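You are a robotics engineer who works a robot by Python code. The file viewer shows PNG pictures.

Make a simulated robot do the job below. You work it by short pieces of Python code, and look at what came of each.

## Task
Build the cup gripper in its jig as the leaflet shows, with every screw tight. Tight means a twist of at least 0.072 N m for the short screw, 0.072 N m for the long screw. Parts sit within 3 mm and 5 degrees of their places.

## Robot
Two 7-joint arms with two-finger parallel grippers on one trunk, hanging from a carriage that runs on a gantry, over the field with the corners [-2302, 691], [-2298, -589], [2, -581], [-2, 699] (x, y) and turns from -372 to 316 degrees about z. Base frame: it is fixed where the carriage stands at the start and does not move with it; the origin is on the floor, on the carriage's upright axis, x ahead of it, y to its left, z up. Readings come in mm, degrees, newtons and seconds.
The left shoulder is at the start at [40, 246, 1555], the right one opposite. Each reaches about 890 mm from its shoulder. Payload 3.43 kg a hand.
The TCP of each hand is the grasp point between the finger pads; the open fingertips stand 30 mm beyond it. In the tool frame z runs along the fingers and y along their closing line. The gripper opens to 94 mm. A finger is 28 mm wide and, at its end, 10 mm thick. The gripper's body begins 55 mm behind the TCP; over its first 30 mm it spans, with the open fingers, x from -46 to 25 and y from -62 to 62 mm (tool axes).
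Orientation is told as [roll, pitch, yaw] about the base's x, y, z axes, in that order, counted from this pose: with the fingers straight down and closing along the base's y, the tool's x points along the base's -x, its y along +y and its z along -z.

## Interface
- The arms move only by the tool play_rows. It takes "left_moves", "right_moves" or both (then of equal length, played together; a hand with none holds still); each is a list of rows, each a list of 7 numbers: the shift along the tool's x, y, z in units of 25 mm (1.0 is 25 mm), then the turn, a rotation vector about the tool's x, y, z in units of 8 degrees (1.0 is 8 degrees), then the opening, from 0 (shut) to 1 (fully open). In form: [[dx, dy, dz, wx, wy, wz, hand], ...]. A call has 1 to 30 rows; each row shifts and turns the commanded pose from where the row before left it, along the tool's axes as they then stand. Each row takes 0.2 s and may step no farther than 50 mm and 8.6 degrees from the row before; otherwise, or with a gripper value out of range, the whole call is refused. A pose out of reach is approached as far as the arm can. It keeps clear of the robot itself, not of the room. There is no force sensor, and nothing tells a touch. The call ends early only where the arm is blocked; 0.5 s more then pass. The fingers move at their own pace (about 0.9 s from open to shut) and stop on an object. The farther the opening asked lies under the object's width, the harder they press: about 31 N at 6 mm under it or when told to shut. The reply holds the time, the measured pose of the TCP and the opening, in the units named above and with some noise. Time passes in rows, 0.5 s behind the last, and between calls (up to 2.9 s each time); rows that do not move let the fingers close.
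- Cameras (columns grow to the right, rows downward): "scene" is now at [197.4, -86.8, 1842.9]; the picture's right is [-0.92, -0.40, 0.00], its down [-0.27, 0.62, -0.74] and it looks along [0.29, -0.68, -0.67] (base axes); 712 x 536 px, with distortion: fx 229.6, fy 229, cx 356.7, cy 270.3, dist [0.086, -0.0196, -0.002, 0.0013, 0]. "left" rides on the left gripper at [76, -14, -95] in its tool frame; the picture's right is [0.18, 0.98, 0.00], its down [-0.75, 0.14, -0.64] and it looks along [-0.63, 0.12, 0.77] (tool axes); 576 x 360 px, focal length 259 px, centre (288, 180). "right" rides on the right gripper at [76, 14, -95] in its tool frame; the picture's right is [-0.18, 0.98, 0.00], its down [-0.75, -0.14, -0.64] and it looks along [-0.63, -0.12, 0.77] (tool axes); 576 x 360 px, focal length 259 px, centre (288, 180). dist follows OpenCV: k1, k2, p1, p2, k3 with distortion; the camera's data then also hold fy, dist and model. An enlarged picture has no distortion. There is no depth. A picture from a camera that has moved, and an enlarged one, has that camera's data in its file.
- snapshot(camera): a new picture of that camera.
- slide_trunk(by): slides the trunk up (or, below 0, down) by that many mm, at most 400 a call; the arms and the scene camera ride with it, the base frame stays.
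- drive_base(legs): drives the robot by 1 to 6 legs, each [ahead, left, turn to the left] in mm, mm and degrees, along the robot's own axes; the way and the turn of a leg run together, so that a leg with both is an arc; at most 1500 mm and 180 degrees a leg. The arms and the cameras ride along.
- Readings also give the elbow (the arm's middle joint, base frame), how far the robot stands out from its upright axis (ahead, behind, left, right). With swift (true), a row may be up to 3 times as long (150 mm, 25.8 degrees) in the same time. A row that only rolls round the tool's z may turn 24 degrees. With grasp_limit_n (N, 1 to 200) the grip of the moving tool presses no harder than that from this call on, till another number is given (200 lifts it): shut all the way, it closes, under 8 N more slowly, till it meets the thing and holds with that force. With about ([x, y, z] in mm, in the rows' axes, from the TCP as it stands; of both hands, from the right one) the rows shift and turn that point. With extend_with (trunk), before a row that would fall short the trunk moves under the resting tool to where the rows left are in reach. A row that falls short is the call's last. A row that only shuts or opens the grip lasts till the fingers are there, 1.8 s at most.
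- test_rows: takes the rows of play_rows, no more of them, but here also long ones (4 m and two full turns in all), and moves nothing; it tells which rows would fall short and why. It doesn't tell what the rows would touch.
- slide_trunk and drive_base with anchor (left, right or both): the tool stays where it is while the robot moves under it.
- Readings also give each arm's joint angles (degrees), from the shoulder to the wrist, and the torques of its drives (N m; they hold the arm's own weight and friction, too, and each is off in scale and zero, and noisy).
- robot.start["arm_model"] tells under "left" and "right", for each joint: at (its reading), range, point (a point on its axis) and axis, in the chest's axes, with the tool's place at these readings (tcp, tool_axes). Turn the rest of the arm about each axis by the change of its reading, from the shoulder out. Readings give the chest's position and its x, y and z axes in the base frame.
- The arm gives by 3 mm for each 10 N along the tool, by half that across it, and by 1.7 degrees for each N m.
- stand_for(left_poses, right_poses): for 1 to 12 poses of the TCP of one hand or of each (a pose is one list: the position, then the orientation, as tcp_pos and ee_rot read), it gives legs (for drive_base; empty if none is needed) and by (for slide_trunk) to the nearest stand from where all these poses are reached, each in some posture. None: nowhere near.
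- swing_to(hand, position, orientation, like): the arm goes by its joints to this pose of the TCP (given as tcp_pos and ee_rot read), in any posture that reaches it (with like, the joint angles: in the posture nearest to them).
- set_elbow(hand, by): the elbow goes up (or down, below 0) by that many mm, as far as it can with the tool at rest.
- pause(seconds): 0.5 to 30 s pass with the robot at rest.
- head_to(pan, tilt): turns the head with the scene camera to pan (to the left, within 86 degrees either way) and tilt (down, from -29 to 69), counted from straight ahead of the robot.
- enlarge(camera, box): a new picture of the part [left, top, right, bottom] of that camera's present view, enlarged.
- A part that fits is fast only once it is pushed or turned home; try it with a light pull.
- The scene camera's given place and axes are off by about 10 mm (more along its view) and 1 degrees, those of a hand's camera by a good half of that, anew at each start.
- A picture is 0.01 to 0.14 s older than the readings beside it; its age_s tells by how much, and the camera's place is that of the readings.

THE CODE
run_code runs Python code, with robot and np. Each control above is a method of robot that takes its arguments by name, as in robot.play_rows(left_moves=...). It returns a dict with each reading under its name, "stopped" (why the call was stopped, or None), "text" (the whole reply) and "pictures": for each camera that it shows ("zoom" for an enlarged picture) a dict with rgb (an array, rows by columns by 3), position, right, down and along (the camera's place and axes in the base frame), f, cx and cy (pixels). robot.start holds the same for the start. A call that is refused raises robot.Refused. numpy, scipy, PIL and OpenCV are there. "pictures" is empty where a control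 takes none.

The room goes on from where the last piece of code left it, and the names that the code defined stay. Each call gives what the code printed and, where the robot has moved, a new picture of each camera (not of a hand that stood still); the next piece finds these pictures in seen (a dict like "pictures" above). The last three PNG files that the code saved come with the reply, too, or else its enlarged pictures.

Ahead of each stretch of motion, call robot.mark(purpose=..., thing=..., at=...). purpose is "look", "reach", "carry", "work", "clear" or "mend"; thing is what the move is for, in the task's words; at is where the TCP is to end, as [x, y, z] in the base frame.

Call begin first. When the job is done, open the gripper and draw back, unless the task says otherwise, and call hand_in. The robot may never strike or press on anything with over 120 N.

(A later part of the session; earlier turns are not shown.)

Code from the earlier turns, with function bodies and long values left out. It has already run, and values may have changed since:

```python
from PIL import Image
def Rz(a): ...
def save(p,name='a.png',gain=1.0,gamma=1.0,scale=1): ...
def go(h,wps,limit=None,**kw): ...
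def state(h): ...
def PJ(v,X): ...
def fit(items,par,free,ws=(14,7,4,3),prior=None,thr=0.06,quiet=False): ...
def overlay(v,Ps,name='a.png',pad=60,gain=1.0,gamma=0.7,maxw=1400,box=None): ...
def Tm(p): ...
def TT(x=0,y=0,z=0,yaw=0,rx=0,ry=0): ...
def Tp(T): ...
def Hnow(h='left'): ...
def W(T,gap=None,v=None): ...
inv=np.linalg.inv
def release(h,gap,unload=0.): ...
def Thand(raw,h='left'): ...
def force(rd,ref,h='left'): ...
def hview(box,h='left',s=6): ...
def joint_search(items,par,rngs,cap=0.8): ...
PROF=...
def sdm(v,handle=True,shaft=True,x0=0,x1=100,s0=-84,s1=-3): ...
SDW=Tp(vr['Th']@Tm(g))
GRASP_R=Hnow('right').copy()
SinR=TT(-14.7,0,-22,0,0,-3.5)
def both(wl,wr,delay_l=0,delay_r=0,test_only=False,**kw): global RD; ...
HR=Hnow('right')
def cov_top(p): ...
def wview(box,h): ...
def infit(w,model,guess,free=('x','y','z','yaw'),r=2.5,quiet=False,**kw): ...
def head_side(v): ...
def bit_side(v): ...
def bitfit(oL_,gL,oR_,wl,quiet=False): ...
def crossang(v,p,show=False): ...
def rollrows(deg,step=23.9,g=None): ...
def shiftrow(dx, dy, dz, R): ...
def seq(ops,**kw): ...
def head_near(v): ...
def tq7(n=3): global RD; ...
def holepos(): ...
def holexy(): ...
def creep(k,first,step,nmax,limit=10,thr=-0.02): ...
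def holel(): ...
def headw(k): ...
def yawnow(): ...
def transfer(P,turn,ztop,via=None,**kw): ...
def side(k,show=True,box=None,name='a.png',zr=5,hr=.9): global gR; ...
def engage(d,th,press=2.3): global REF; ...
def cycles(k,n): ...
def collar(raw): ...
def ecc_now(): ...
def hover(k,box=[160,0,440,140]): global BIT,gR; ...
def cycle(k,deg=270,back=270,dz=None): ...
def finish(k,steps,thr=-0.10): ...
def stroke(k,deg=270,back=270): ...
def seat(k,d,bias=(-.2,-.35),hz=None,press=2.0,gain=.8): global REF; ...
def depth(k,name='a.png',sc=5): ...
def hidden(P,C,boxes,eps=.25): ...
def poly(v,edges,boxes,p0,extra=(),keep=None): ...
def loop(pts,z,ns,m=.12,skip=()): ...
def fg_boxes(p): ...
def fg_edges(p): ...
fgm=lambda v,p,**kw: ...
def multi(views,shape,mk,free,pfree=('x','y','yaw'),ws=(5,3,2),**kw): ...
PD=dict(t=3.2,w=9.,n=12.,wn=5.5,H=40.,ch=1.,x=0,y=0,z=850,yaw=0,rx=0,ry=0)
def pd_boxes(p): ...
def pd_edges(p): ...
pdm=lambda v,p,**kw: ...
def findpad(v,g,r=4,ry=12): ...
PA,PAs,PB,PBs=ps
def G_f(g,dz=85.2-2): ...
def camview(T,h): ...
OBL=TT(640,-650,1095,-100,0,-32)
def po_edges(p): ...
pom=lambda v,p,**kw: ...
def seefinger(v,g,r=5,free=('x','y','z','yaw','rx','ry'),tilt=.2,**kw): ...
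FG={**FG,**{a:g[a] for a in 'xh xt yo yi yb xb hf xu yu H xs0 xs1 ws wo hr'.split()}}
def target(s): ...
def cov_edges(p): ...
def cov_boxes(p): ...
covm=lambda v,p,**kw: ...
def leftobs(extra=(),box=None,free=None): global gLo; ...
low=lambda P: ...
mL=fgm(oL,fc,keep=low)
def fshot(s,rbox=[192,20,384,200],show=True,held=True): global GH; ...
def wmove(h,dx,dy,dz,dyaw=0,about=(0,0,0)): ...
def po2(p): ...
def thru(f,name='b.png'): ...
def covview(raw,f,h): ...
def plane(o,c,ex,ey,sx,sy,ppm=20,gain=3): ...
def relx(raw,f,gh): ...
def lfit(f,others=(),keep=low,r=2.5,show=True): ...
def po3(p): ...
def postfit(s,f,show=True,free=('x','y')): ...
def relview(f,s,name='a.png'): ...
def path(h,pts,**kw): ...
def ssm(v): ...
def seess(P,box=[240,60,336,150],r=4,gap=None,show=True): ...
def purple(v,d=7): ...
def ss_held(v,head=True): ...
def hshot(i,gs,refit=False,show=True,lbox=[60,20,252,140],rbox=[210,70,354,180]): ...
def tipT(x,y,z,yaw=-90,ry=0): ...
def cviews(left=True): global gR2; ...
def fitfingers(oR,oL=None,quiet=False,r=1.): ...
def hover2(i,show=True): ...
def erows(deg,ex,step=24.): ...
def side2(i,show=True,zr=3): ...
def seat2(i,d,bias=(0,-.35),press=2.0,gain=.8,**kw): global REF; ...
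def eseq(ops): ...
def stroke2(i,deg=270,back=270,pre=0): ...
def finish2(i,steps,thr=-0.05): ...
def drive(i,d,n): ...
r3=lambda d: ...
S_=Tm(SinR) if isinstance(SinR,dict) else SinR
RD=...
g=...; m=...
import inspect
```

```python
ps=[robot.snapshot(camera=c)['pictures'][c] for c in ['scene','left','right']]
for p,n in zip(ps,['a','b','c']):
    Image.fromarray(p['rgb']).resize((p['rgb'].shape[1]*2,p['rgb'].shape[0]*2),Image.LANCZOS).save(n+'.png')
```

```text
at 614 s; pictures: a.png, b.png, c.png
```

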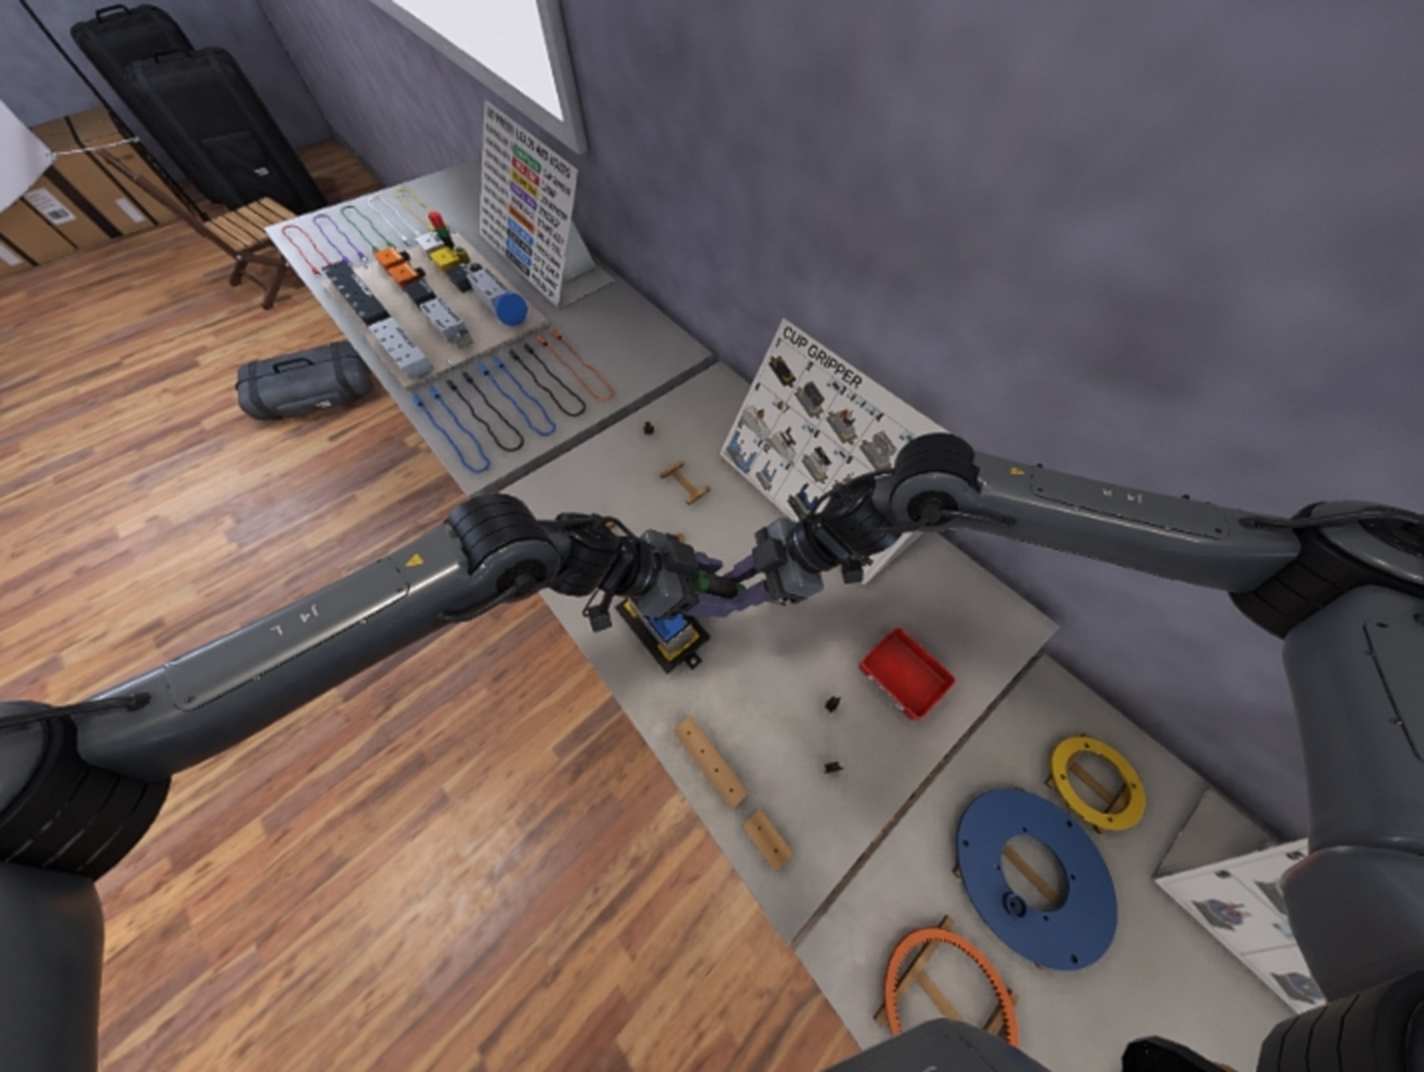

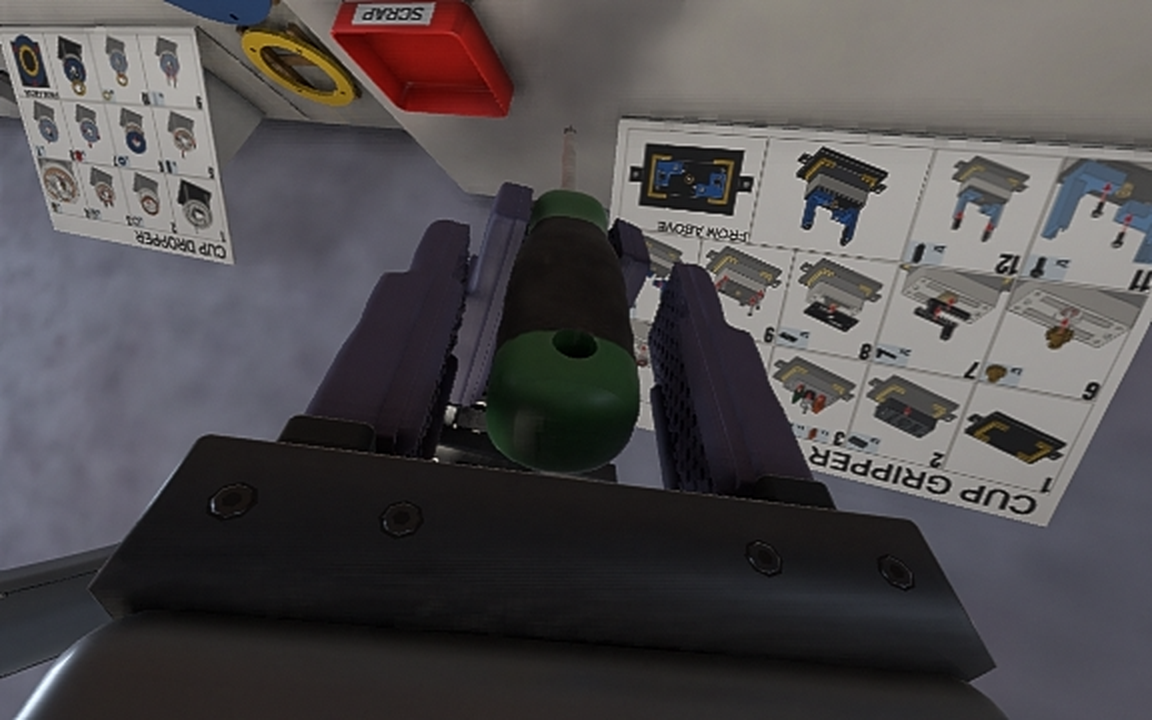

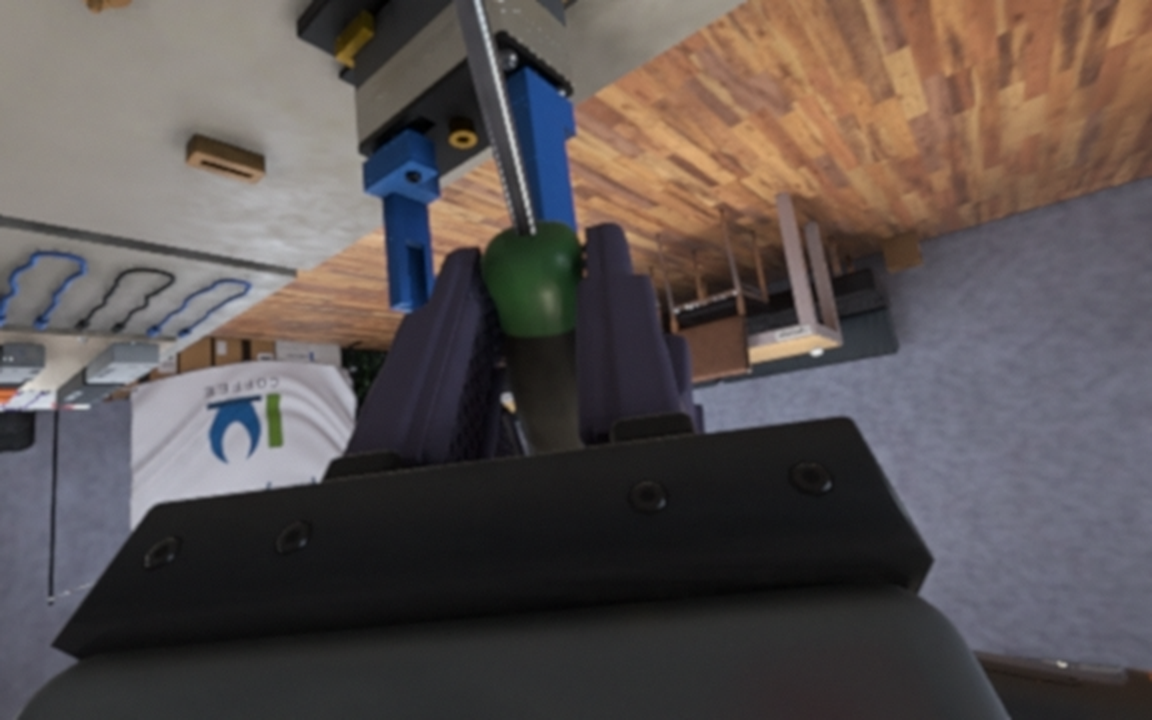

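```python
vR=hview((200,0,330,230),'right',s=4)
S1=dict(SinR)
m=sdm(vR,x0=6,x1=40,s0=-60,s1=-4)
g=joint_search([(vR,m)],S1,dict(y=(2,.5),z=(3,1),ry=(8,1),yaw=(3,1)))
g=fit([(vR,m)],g,['x','y','z','yaw','ry'],ws=(7,5,3),prior=dict(x=1,z=1))
print(r3(g))
Image.fromarray(overlay(vR,[m(g)],None,gain=1.3,pad=60,maxw=900)).save('a.png')
wL=wview((220,40,350,250),'left')
HR=Thand(vR['raw'],'right')
gw=Tp(HR@Tm(g))
mL=sdm(wL,x0=6,x1=90,s0=-84,s1=-40)
Image.fromarray(overlay(wL,[mL(gw)],None,gain=1.5,pad=60,maxw=900)).save('b.png')
print(r3(gw), r3(Tp(HR)))
```

```text
Traceback (most recent call last):
  File "code347", line 3, in <module>
    S1=dict(SinR)
ValueError: dictionary update sequence element #0 has length 4; 2 is required
at 614 s; pictures: 3434_zoom.png, 3435_zoom.png, 3436_zoom.png
```

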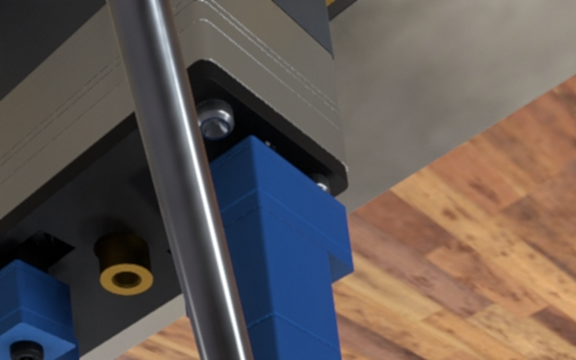

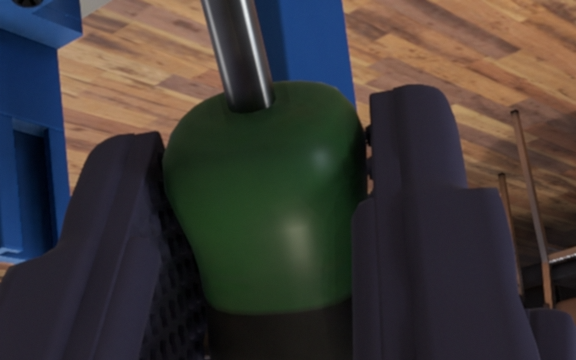

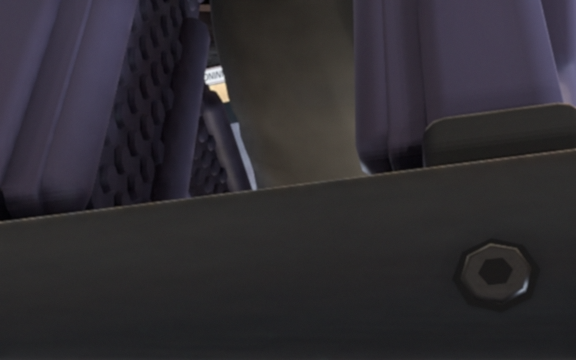

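```python
S1=Tp(SinR)
m=sdm(vR,x0=6,x1=30,s0=-50,s1=-4)
g=joint_search([(vR,m)],S1,dict(y=(2,.5),z=(3,1),ry=(8,1),yaw=(3,1)))
g=fit([(vR,m)],g,['x','y','z','yaw','ry'],ws=(7,5,3),prior=dict(x=1,z=1))
print(r3(g))
wL=wview((220,40,350,250),'left')
HR=Thand(vR['raw'],'right')
gw=Tp(HR@Tm(g))
mL=sdm(wL,x0=6,x1=90,s0=-84,s1=-40)
Image.fromarray(overlay(vR,[m(g)],None,gain=1.3,pad=60,maxw=900)).save('a.png')
Image.fromarray(overlay(wL,[mL(gw)],None,gain=1.5,pad=60,maxw=900)).save('b.png')
print(r3(gw), r3(Tp(HR)))
```

```text
fit: n 37 of 52 inl 32 med 0.28 x=-14.66(0.34) y=0.64(0.09) z=-20.23(0.52) yaw=-1.44(0.32) ry=3.72(1.80)
{'x': -14.66, 'y': 0.64, 'z': -20.23, 'rx': 0.0, 'ry': 3.72, 'yaw': -1.44}
{'x': 372.91, 'y': -865.64, 'z': 1064.34, 'rx': 1.4, 'ry': -38.01, 'yaw': 58.06} {'x': 372.25, 'y': -868.18, 'z': 1089.19, 'rx': 0.19, 'ry': -41.75, 'yaw': 59.88}
at 614 s; pictures: a.png, b.png
```

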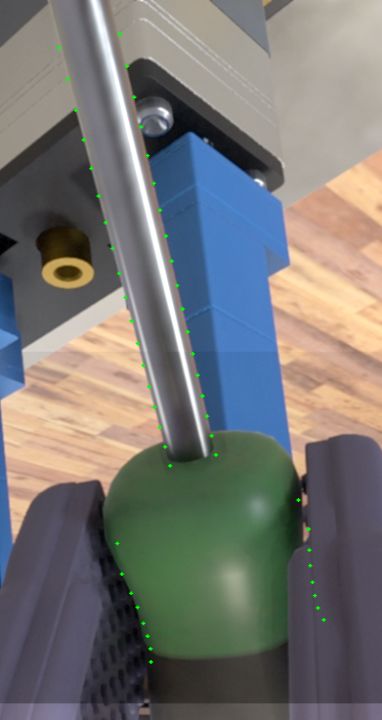

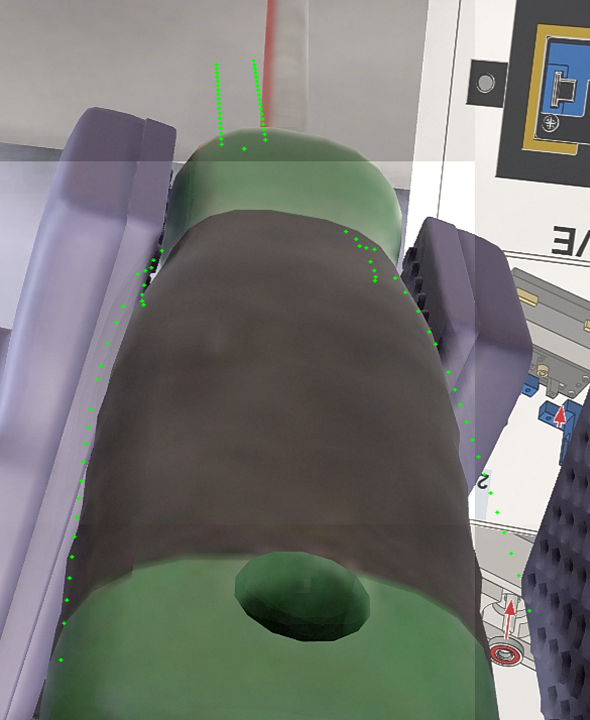

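```python
wL=wview((220,40,350,250),'left')
mL=sdm(wL,x0=30,x1=85,s0=-84,s1=-45)
g2=joint_search([(wL,mL)],gw,dict(x=(4,1),y=(4,1),ry=(8,2),yaw=(6,1.5)))
g2=fit([(wL,mL)],g2,['x','y','z','yaw','ry'],ws=(9,5,3),prior=dict(x=3,y=3,z=2))
print(r3(g2),r3(Tp(inv(HR)@Tm(g2))))
Image.fromarray(overlay(wL,[mL(g2)],None,gain=1.5,pad=120,maxw=900)).save('b.png')
```

```text
fit: n 45 of 74 inl 37 med 0.39 x=377.81(0.40) y=-861.55(0.99) z=1063.91(0.43) yaw=60.22(0.19) ry=-42.28(0.43)
{'x': 377.81, 'y': -861.55, 'z': 1063.91, 'rx': 1.4, 'ry': -42.28, 'yaw': 60.22} {'x': -10.48, 'y': -1.57, 'z': -24.53, 'rx': 1.44, 'ry': -0.54, 'yaw': 0.25}
at 614 s; pictures: b.png
```

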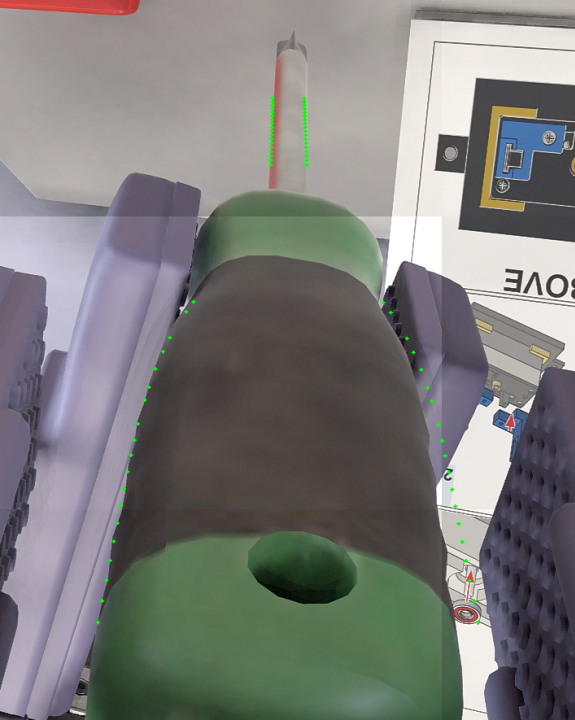

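```python
pL=robot.snapshot(camera='left')['pictures']['left']
im=pL['rgb'].copy()
from PIL import ImageDraw
I=Image.fromarray(im).resize((1152,720));d=ImageDraw.Draw(I)
pts=np.array([[x,y,z] for x in (423,437,531,545) for y in (-792,-766) for z in (990,1026,1080)],float)
cands={'OBL':OBL,'A':TT(650,-680,1115,-115,0,-42),'B':TT(640,-690,1125,-125,0,-45),'C':TT(620,-670,1120,-120,0,-42)}
for (k,T),c in zip(cands.items(),['red','lime','yellow','cyan']):
    v=camview(T,'left');uv=PJ(v,pts)
    print(k,v['position'].round(),[ (round(np.degrees(np.arctan2(*(np.array([x,-779])-v['position'][:2])[::-1]))), round(np.linalg.norm(np.array([x,-779,1026])-v['position']))) for x in (427,541)])
    for u in uv: d.ellipse([2*u[0]-3,2*u[1]-3,2*u[0]+3,2*u[1]+3],fill=c)
I.save('a.png')
print(RD['left_joint angles'],RD['right_joint angles'])
```

```text
OBL [ 648. -532. 1136.] [(-132, 349), (-113, 291)]
A [ 691. -563. 1135.] [(-141, 358), (-125, 284)]
B [ 701. -581. 1139.] [(-144, 356), (-129, 278)]
C [ 671. -557. 1140.] [(-138, 349), (-120, 281)]
[81.4, 23.6, -96.5, 93.8, -40.9, 13.1, 72.4] [65.6, 56.8, -79.9, 110.5, -49.4, 6.8, 56.8]
at 614 s; pictures: a.png
```

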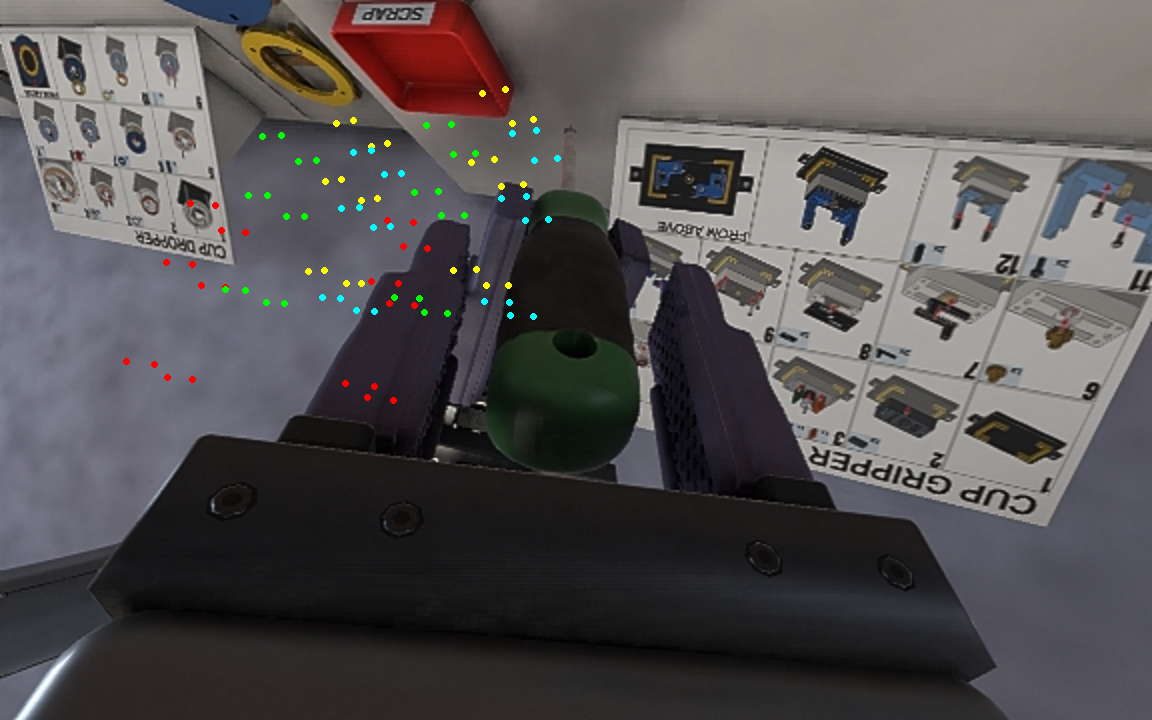

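```python
OBP=TT(640,-690,1125,-125,0,-45)
H=Hnow('left');B1=H@TT(0,0,85)
print(r3(Tp(B1)))
wl=[W(H@TT(0,0,30),54,22),W(B1,54,35),W(TT(540,-715,1160,-116,-4,-45),54),W(OBP,54)]
HOV=TT(406.1,-1065.7,906,-12.4,0,-2.5)
wr=[W(TT(380,-925,1080,35,0,-28)),W(TT(400,-1025,990,-12.4,0,-4)),W(TT(406.1,-1062,935,-12.4,0,-2.5),None,30),W(HOV,None,15)]
robot.mark(purpose='carry',thing='screwdriver',at=[406,-1066,906])
ok=both(wl,wr,delay_r=5)
print(ok)
```

```text
{'x': 432.51, 'y': -773.48, 'z': 1173.26, 'rx': -9.09, 'ry': -44.26, 'yaw': -107.44}
22 every row is in reach
t 618.7 left tcp [635.3, -689.2, 1124.6] [-0.3, -44.8, -124.7] gap 54.3 q [92.0, 21.5, -116.9, 49.7, -45.7, 59.0, 34.8] chestz 1408.1 stopped None
t 618.7 right tcp [408.3, -1064.7, 904.5] [0.1, -2.5, -12.2] gap 27.6 q [64.7, 33.7, -88.4, 57.8, -65.5, -11.3, 101.4] chestz 1408.1 stopped None
True
at 619 s; pictures: scene, right, left
```

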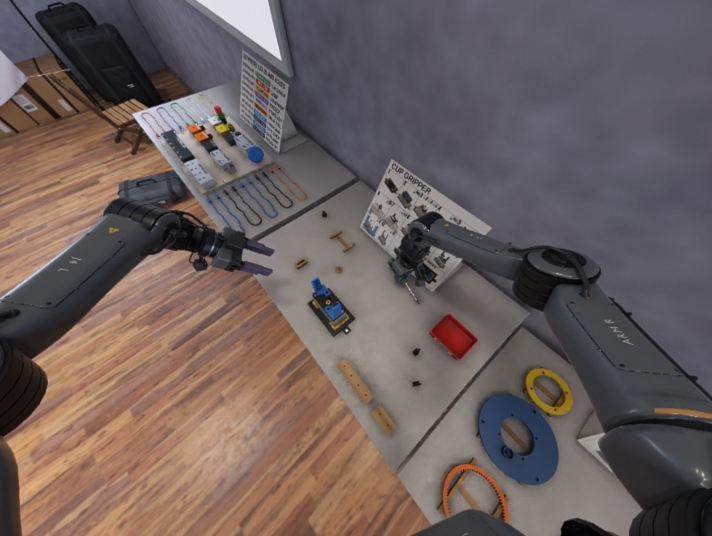

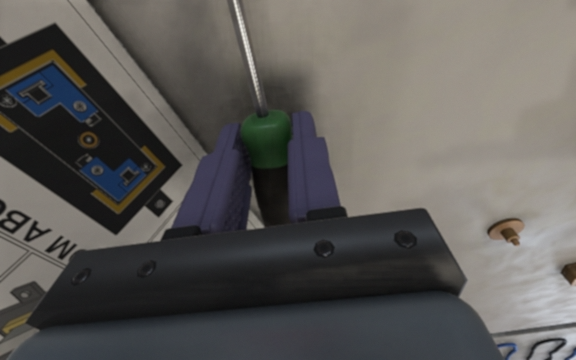

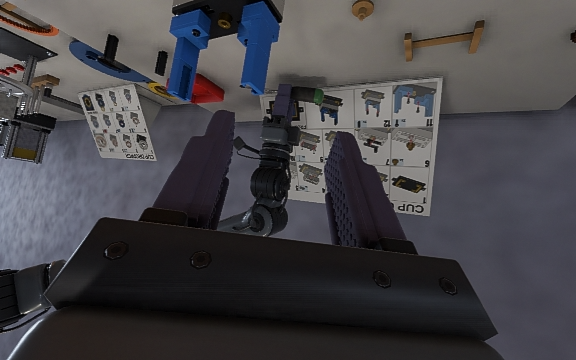

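```python
wL=wview((235,72,335,125),'left')
HR=Hnow('right').copy()
vR=hview((215,0,310,175),'right',s=4);HR=vR['Th']
g0=Tp(HR@Tm(dict(Tp(SinR),ry=-1)))
mL=sdm(wL,x0=35,x1=92,s0=-84,s1=-6)
g2=joint_search([(wL,mL)],g0,dict(x=(8,2),z=(8,1),ry=(6,1)))
g2=fit([(wL,mL)],g2,['x','z','ry'],ws=(7,5,3),prior=dict(x=3))
print(r3(g2),r3(Tp(inv(HR)@Tm(g2))),r3(Tp(HR)))
Image.fromarray(overlay(wL,[mL(g2)],None,gain=1.5,pad=80,maxw=1200)[::-1,::-1]).save('a.png')
m=sdm(vR,x0=6,x1=30,s0=-50,s1=-4)
g=fit([(vR,m)],Tp(SinR),['x','y','z','yaw','ry'],ws=(9,7,5,3),prior=dict(x=1,z=1));print(r3(g))
```

```text
fit: n 43 of 74 inl 23 med 1.01 x=396.22(1.00) z=885.25(0.20) ry=-3.30(0.11)
{'x': 396.22, 'y': -1062.98, 'z': 885.25, 'rx': 0.09, 'ry': -3.3, 'yaw': -12.24} {'x': -10.66, 'y': 0.85, 'z': -18.32, 'rx': 0.0, 'ry': -0.78, 'yaw': -0.0} {'x': 405.66, 'y': -1065.92, 'z': 904.02, 'rx': 0.09, 'ry': -2.52, 'yaw': -12.24}
fit: n 35 of 52 inl 28 med 0.40 x=-14.82(0.34) y=-0.02(0.08) z=-22.02(0.31) yaw=0.36(0.34) ry=-9.14(1.86)
{'x': -14.82, 'y': -0.02, 'z': -22.02, 'rx': 0.0, 'ry': -9.14, 'yaw': 0.36}
at 619 s; pictures: a.png
```

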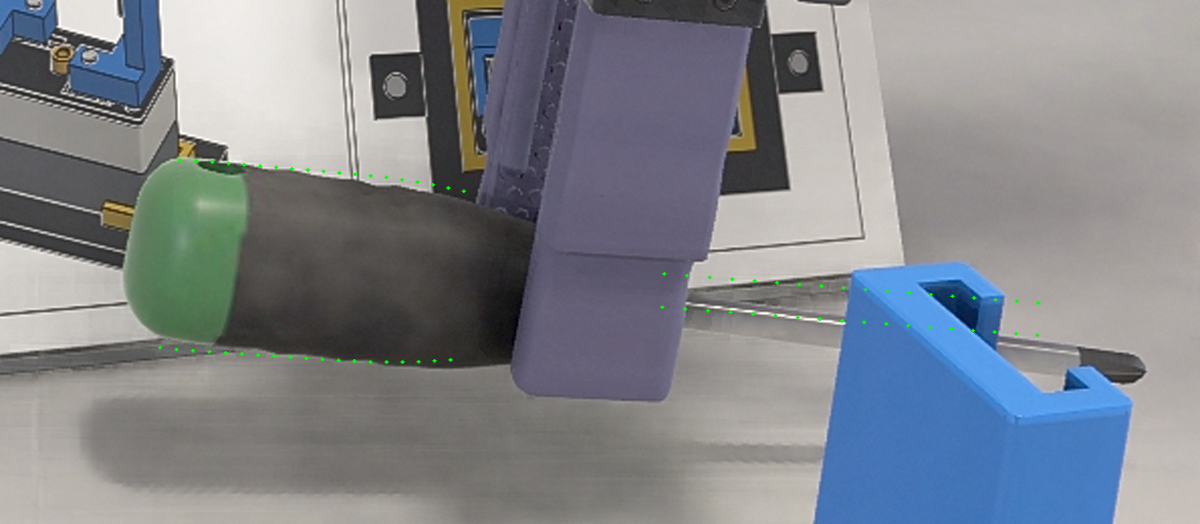

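```python
g0=Tp(HR@SinR)
g2=fit([(wL,mL)],dict(g0,x=g0['x']+5),['x','z','ry'],ws=(7,5,3),prior=dict(x=2))
print(r3(g2),r3(Tp(inv(HR)@Tm(g2))))
Image.fromarray(overlay(wL,[mL(g2)],None,gain=1.5,pad=80,maxw=1200)[::-1,::-1]).save('a.png')
print(PROF)
```

```text
fit: n 45 of 74 inl 30 med 0.72 x=397.27(0.64) z=881.82(0.18) ry=-6.00(0.11)
{'x': 397.27, 'y': -1062.98, 'z': 881.82, 'rx': 0.09, 'ry': -6.0, 'yaw': -12.24} {'x': -9.79, 'y': 1.06, 'z': -21.79, 'rx': 0.0, 'ry': -3.48, 'yaw': -0.0}
[(2, 11.4), (8, 13.2), (14, 12.5), (20, 12.3), (24, 12.6), (30, 13.9), (35, 14.9), (42, 15.7), (50, 16.2), (60, 16.3), (75, 16.3), (86, 16.3), (92, 16.0)]
at 619 s; pictures: a.png
```

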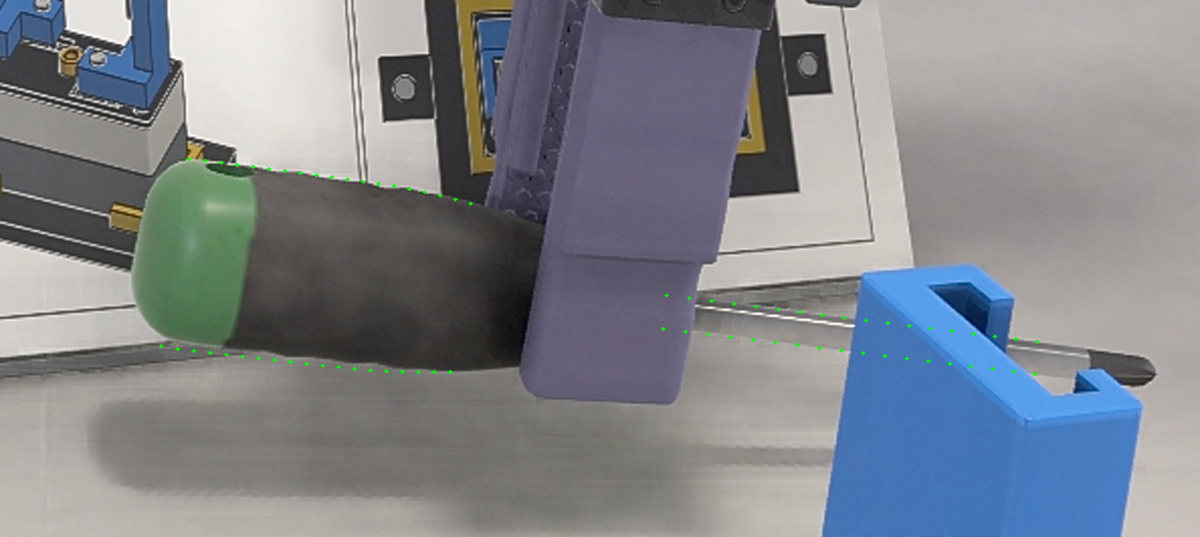

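```python
REF=RD
robot.mark(purpose='carry',thing='screwdriver',at=[406,-1066,884])
go('right',[W(TT(406.1,-1065.7,890,-12.4,0,0.3),None,10),W(TT(406.1,-1065.7,885.2,-12.4,0,0.6),None,4)])
print(force(RD,REF,'right'))
wL=wview((235,62,335,115),'left')
save(wL['hv']['raw'],'a.png') if False else None
g3=Tp(Hnow('right')@SinR);mL=sdm(wL,x0=35,x1=92,s0=-84,s1=-6)
g3=fit([(wL,mL)],dict(g3,x=g3['x']+5,z=g3['z']-1.5),['x','z','ry'],ws=(7,5,3),prior=dict(x=2));print(r3(g3))
Image.fromarray(overlay(wL,[mL(g3)],None,gain=1.5,pad=80,maxw=1200)[::-1,::-1]).save('a.png')
```

```text
t 620.1 right tcp [407.0, -1064.7, 884.6] [-0.1, 0.7, -12.3] gap 27.6 q [64.0, 28.8, -89.8, 48.5, -66.2, -8.6, 98.1] chestz 1408.1 stopped None
[ 0.2  -0.12  1.53]
fit: n 45 of 74 inl 30 med 0.77 x=396.41(0.70) z=862.54(0.20) ry=-3.36(0.17)
{'x': 396.41, 'y': -1062.49, 'z': 862.54, 'rx': -0.0, 'ry': -3.36, 'yaw': -12.4}
at 620 s; pictures: scene, right, a.png
```

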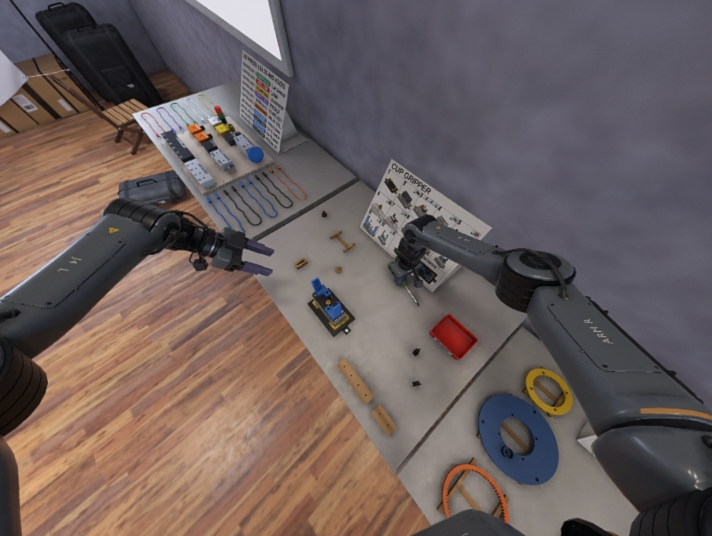

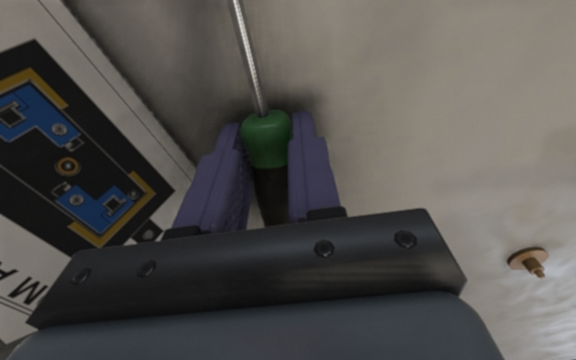

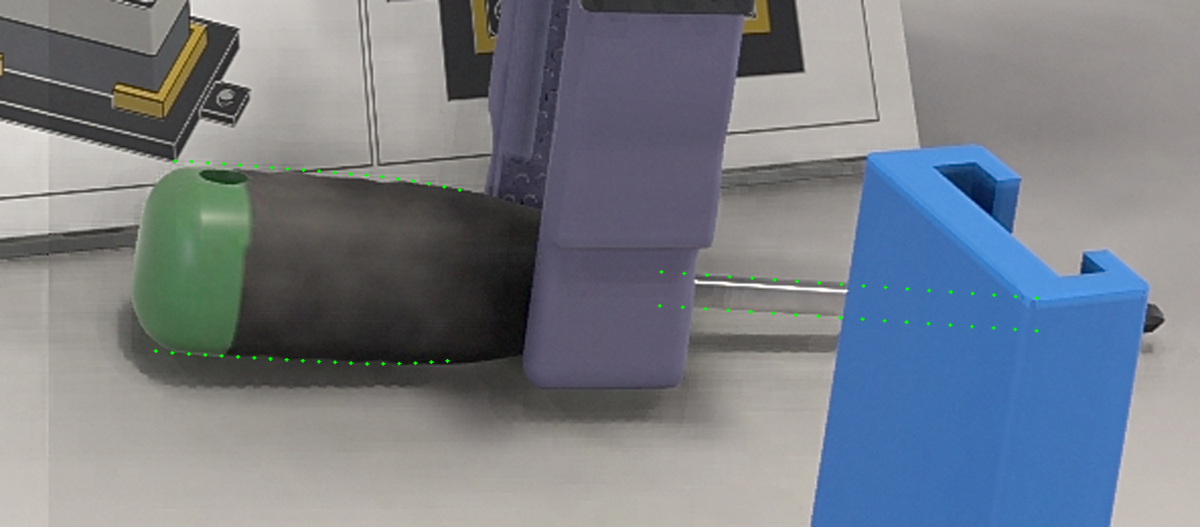

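```python
robot.mark(purpose='clear',thing='screwdriver',at=[406,-1066,950])
release('right',46,-0.6)
wL=wview((235,62,335,115),'left')
mL=sdm(wL,x0=35,x1=92,s0=-84,s1=-6)
g4=fit([(wL,mL)],g3,['x','z','ry'],ws=(7,5,3),prior=dict(x=2));print(r3(g4))
Image.fromarray(overlay(wL,[mL(g4)],None,gain=1.5,pad=80,maxw=1200)[::-1,::-1]).save('a.png')
# the pads, from the left camera, which stands still
wP=wview((95,25,180,85),'left')
pa=findpad(wP,PA,r=5,ry=6);pb=findpad(wP,PB,r=5,ry=6)
Image.fromarray(overlay(wP,[pdm(wP,pa)(pa),pdm(wP,pb)(pb)],None,gain=2.5,pad=50,maxw=1200)[::-1,::-1]).save('b.png')
```

```text
t 620.9 right tcp [406.5, -1063.7, 885.0] [-0.1, 0.7, -12.3] gap 46.4 q [64.0, 28.6, -89.7, 48.4, -66.2, -8.7, 98.2] chestz 1408.1 stopped None
fit: n 40 of 74 inl 28 med 0.95 x=396.31(0.66) z=861.55(0.22) ry=-4.08(0.17)
{'x': 396.31, 'y': -1062.49, 'z': 861.55, 'rx': -0.0, 'ry': -4.08, 'yaw': -12.4}
fit: n 62 of 76 inl 49 med 0.48 x=116.93(0.38) y=-836.18(0.23) yaw=-25.94(0.80)
fit: n 56 of 90 inl 39 med 0.30 x=178.37(0.30) y=-909.81(0.21) yaw=20.20(0.67)
at 621 s; pictures: scene, right, a.png, b.png
```

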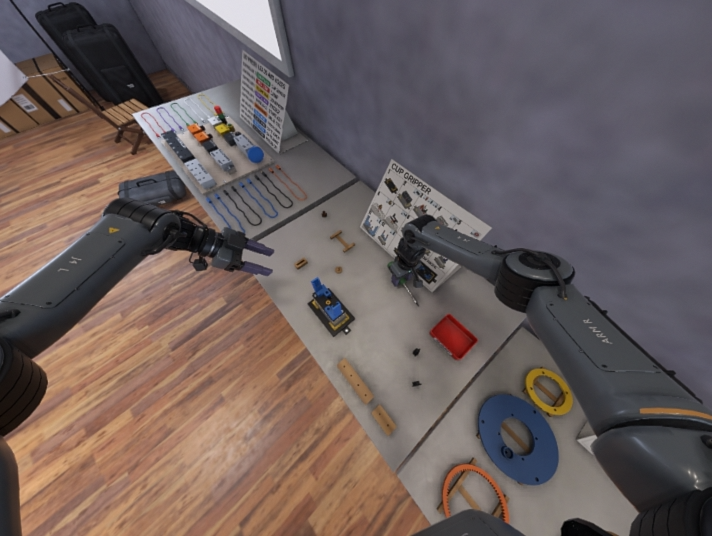

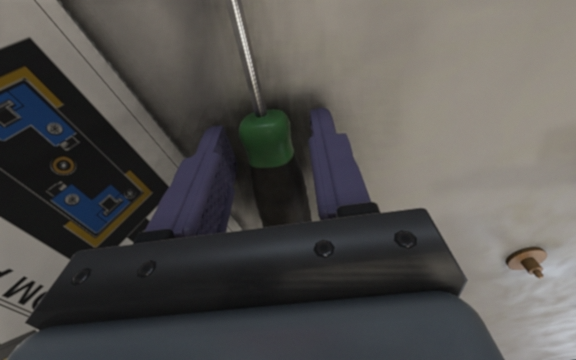

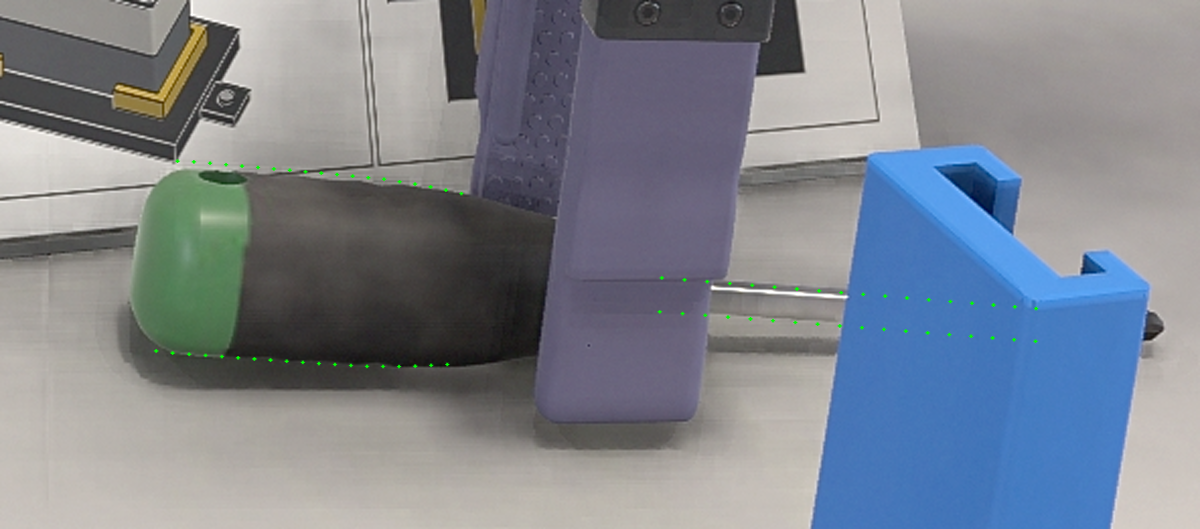

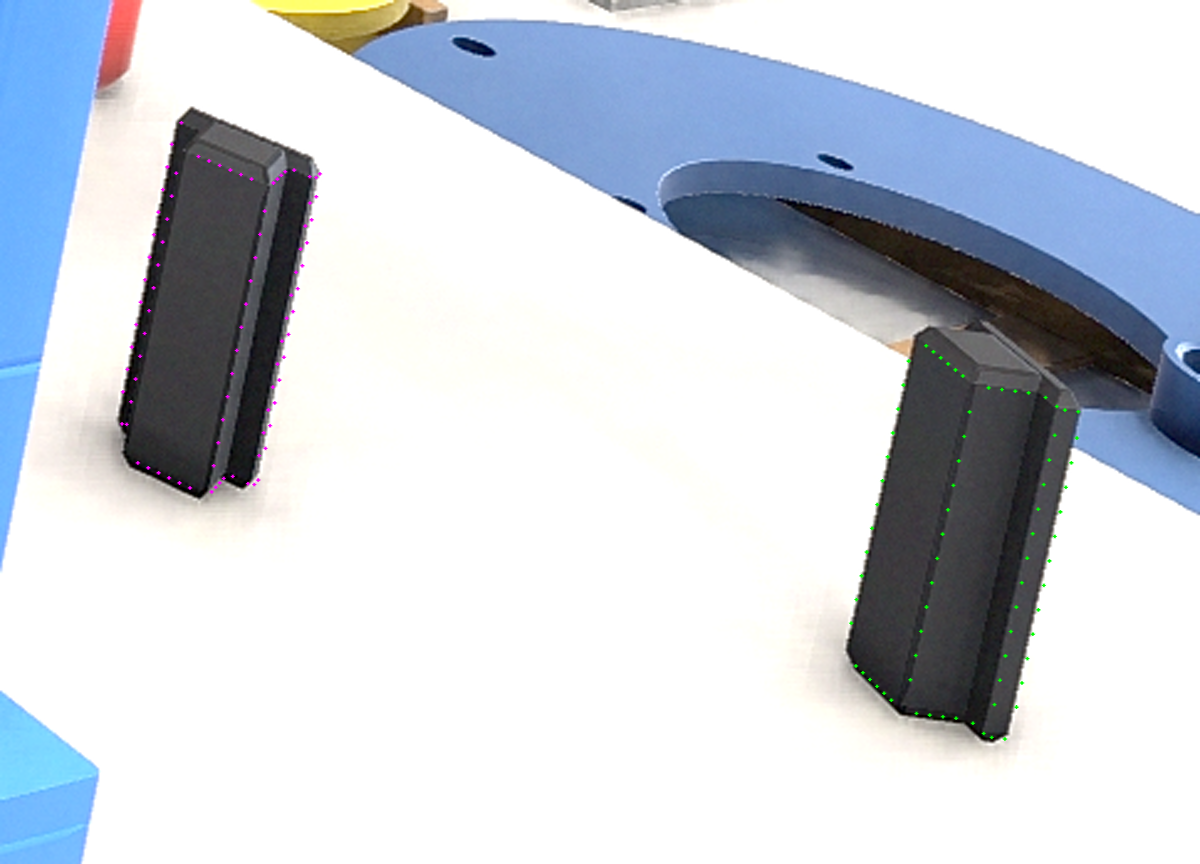

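```python
def tile(cam,box,rot=0,gain=1.0,gamma=1.0,size=None):
    p=robot.enlarge(camera=cam,box=list(box))['pictures']['zoom'];a=np.clip(255*(p['rgb']/255.*gain)**gamma,0,255).astype(np.uint8)
    I=Image.fromarray(a)
    if size: I=I.resize((int(I.width*size),int(I.height*size)),Image.LANCZOS)
    return I.rotate(rot,expand=True)
tile('left',(350,80,410,118),180,1.3,0.8,2).save('a.png')
tile('left',(310,82,370,120),180,1.3,0.8,2).save('b.png')
Image.fromarray(robot.snapshot(camera='left')['pictures']['left']['rgb']).resize((1152,720)).save('c.png')
```

```text
at 621 s; pictures: a.png, b.png, c.png
```

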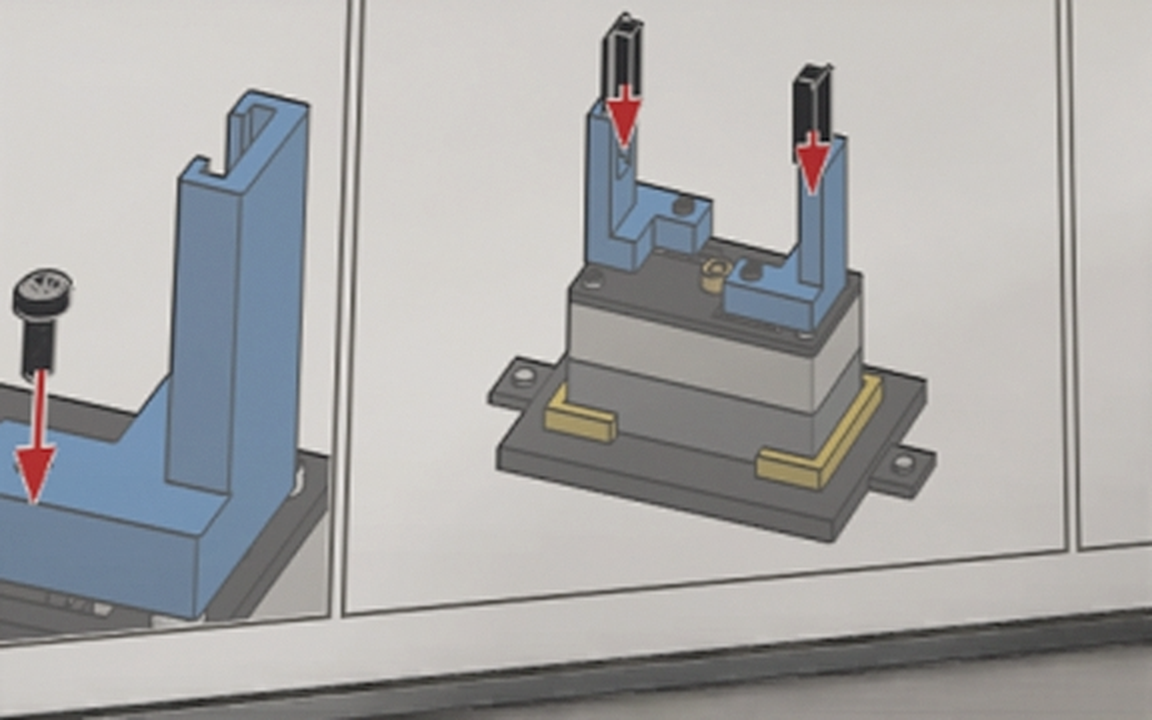

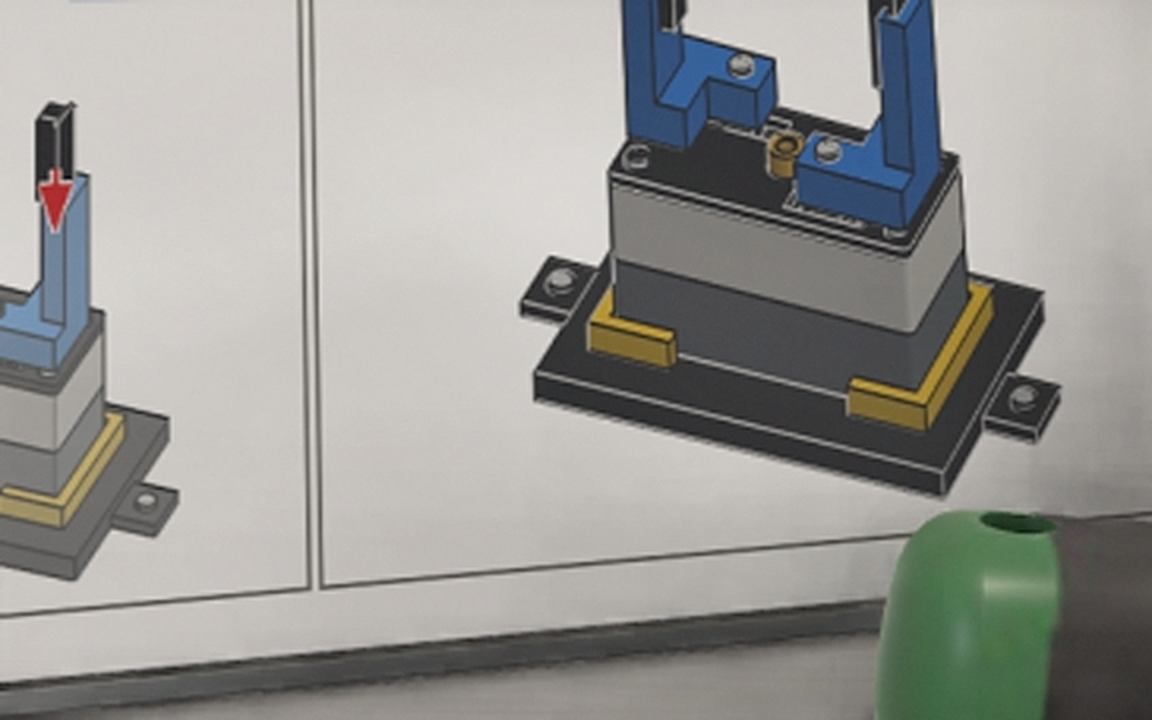

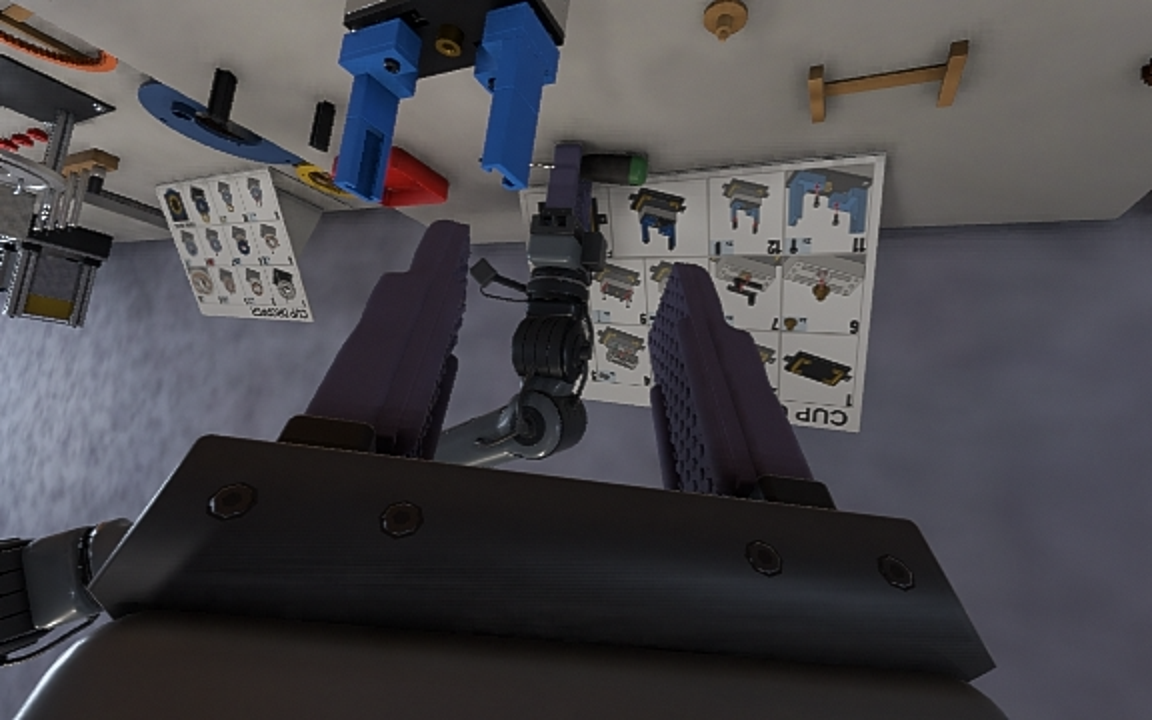

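```python
tile('left',(350,105,386,129),180,1.6,0.6,2).save('a.png')
tile('left',(312,106,348,130),180,1.6,0.6,2).save('b.png')
# the right camera is close to the finished picture
print(seen.keys())
Image.fromarray(robot.snapshot(camera='right')['pictures']['right']['rgb']).resize((1152,720)).save('c.png')
```

```text
dict_keys(['scene', 'right', 'left'])
at 621 s; pictures: a.png, b.png, c.png
```

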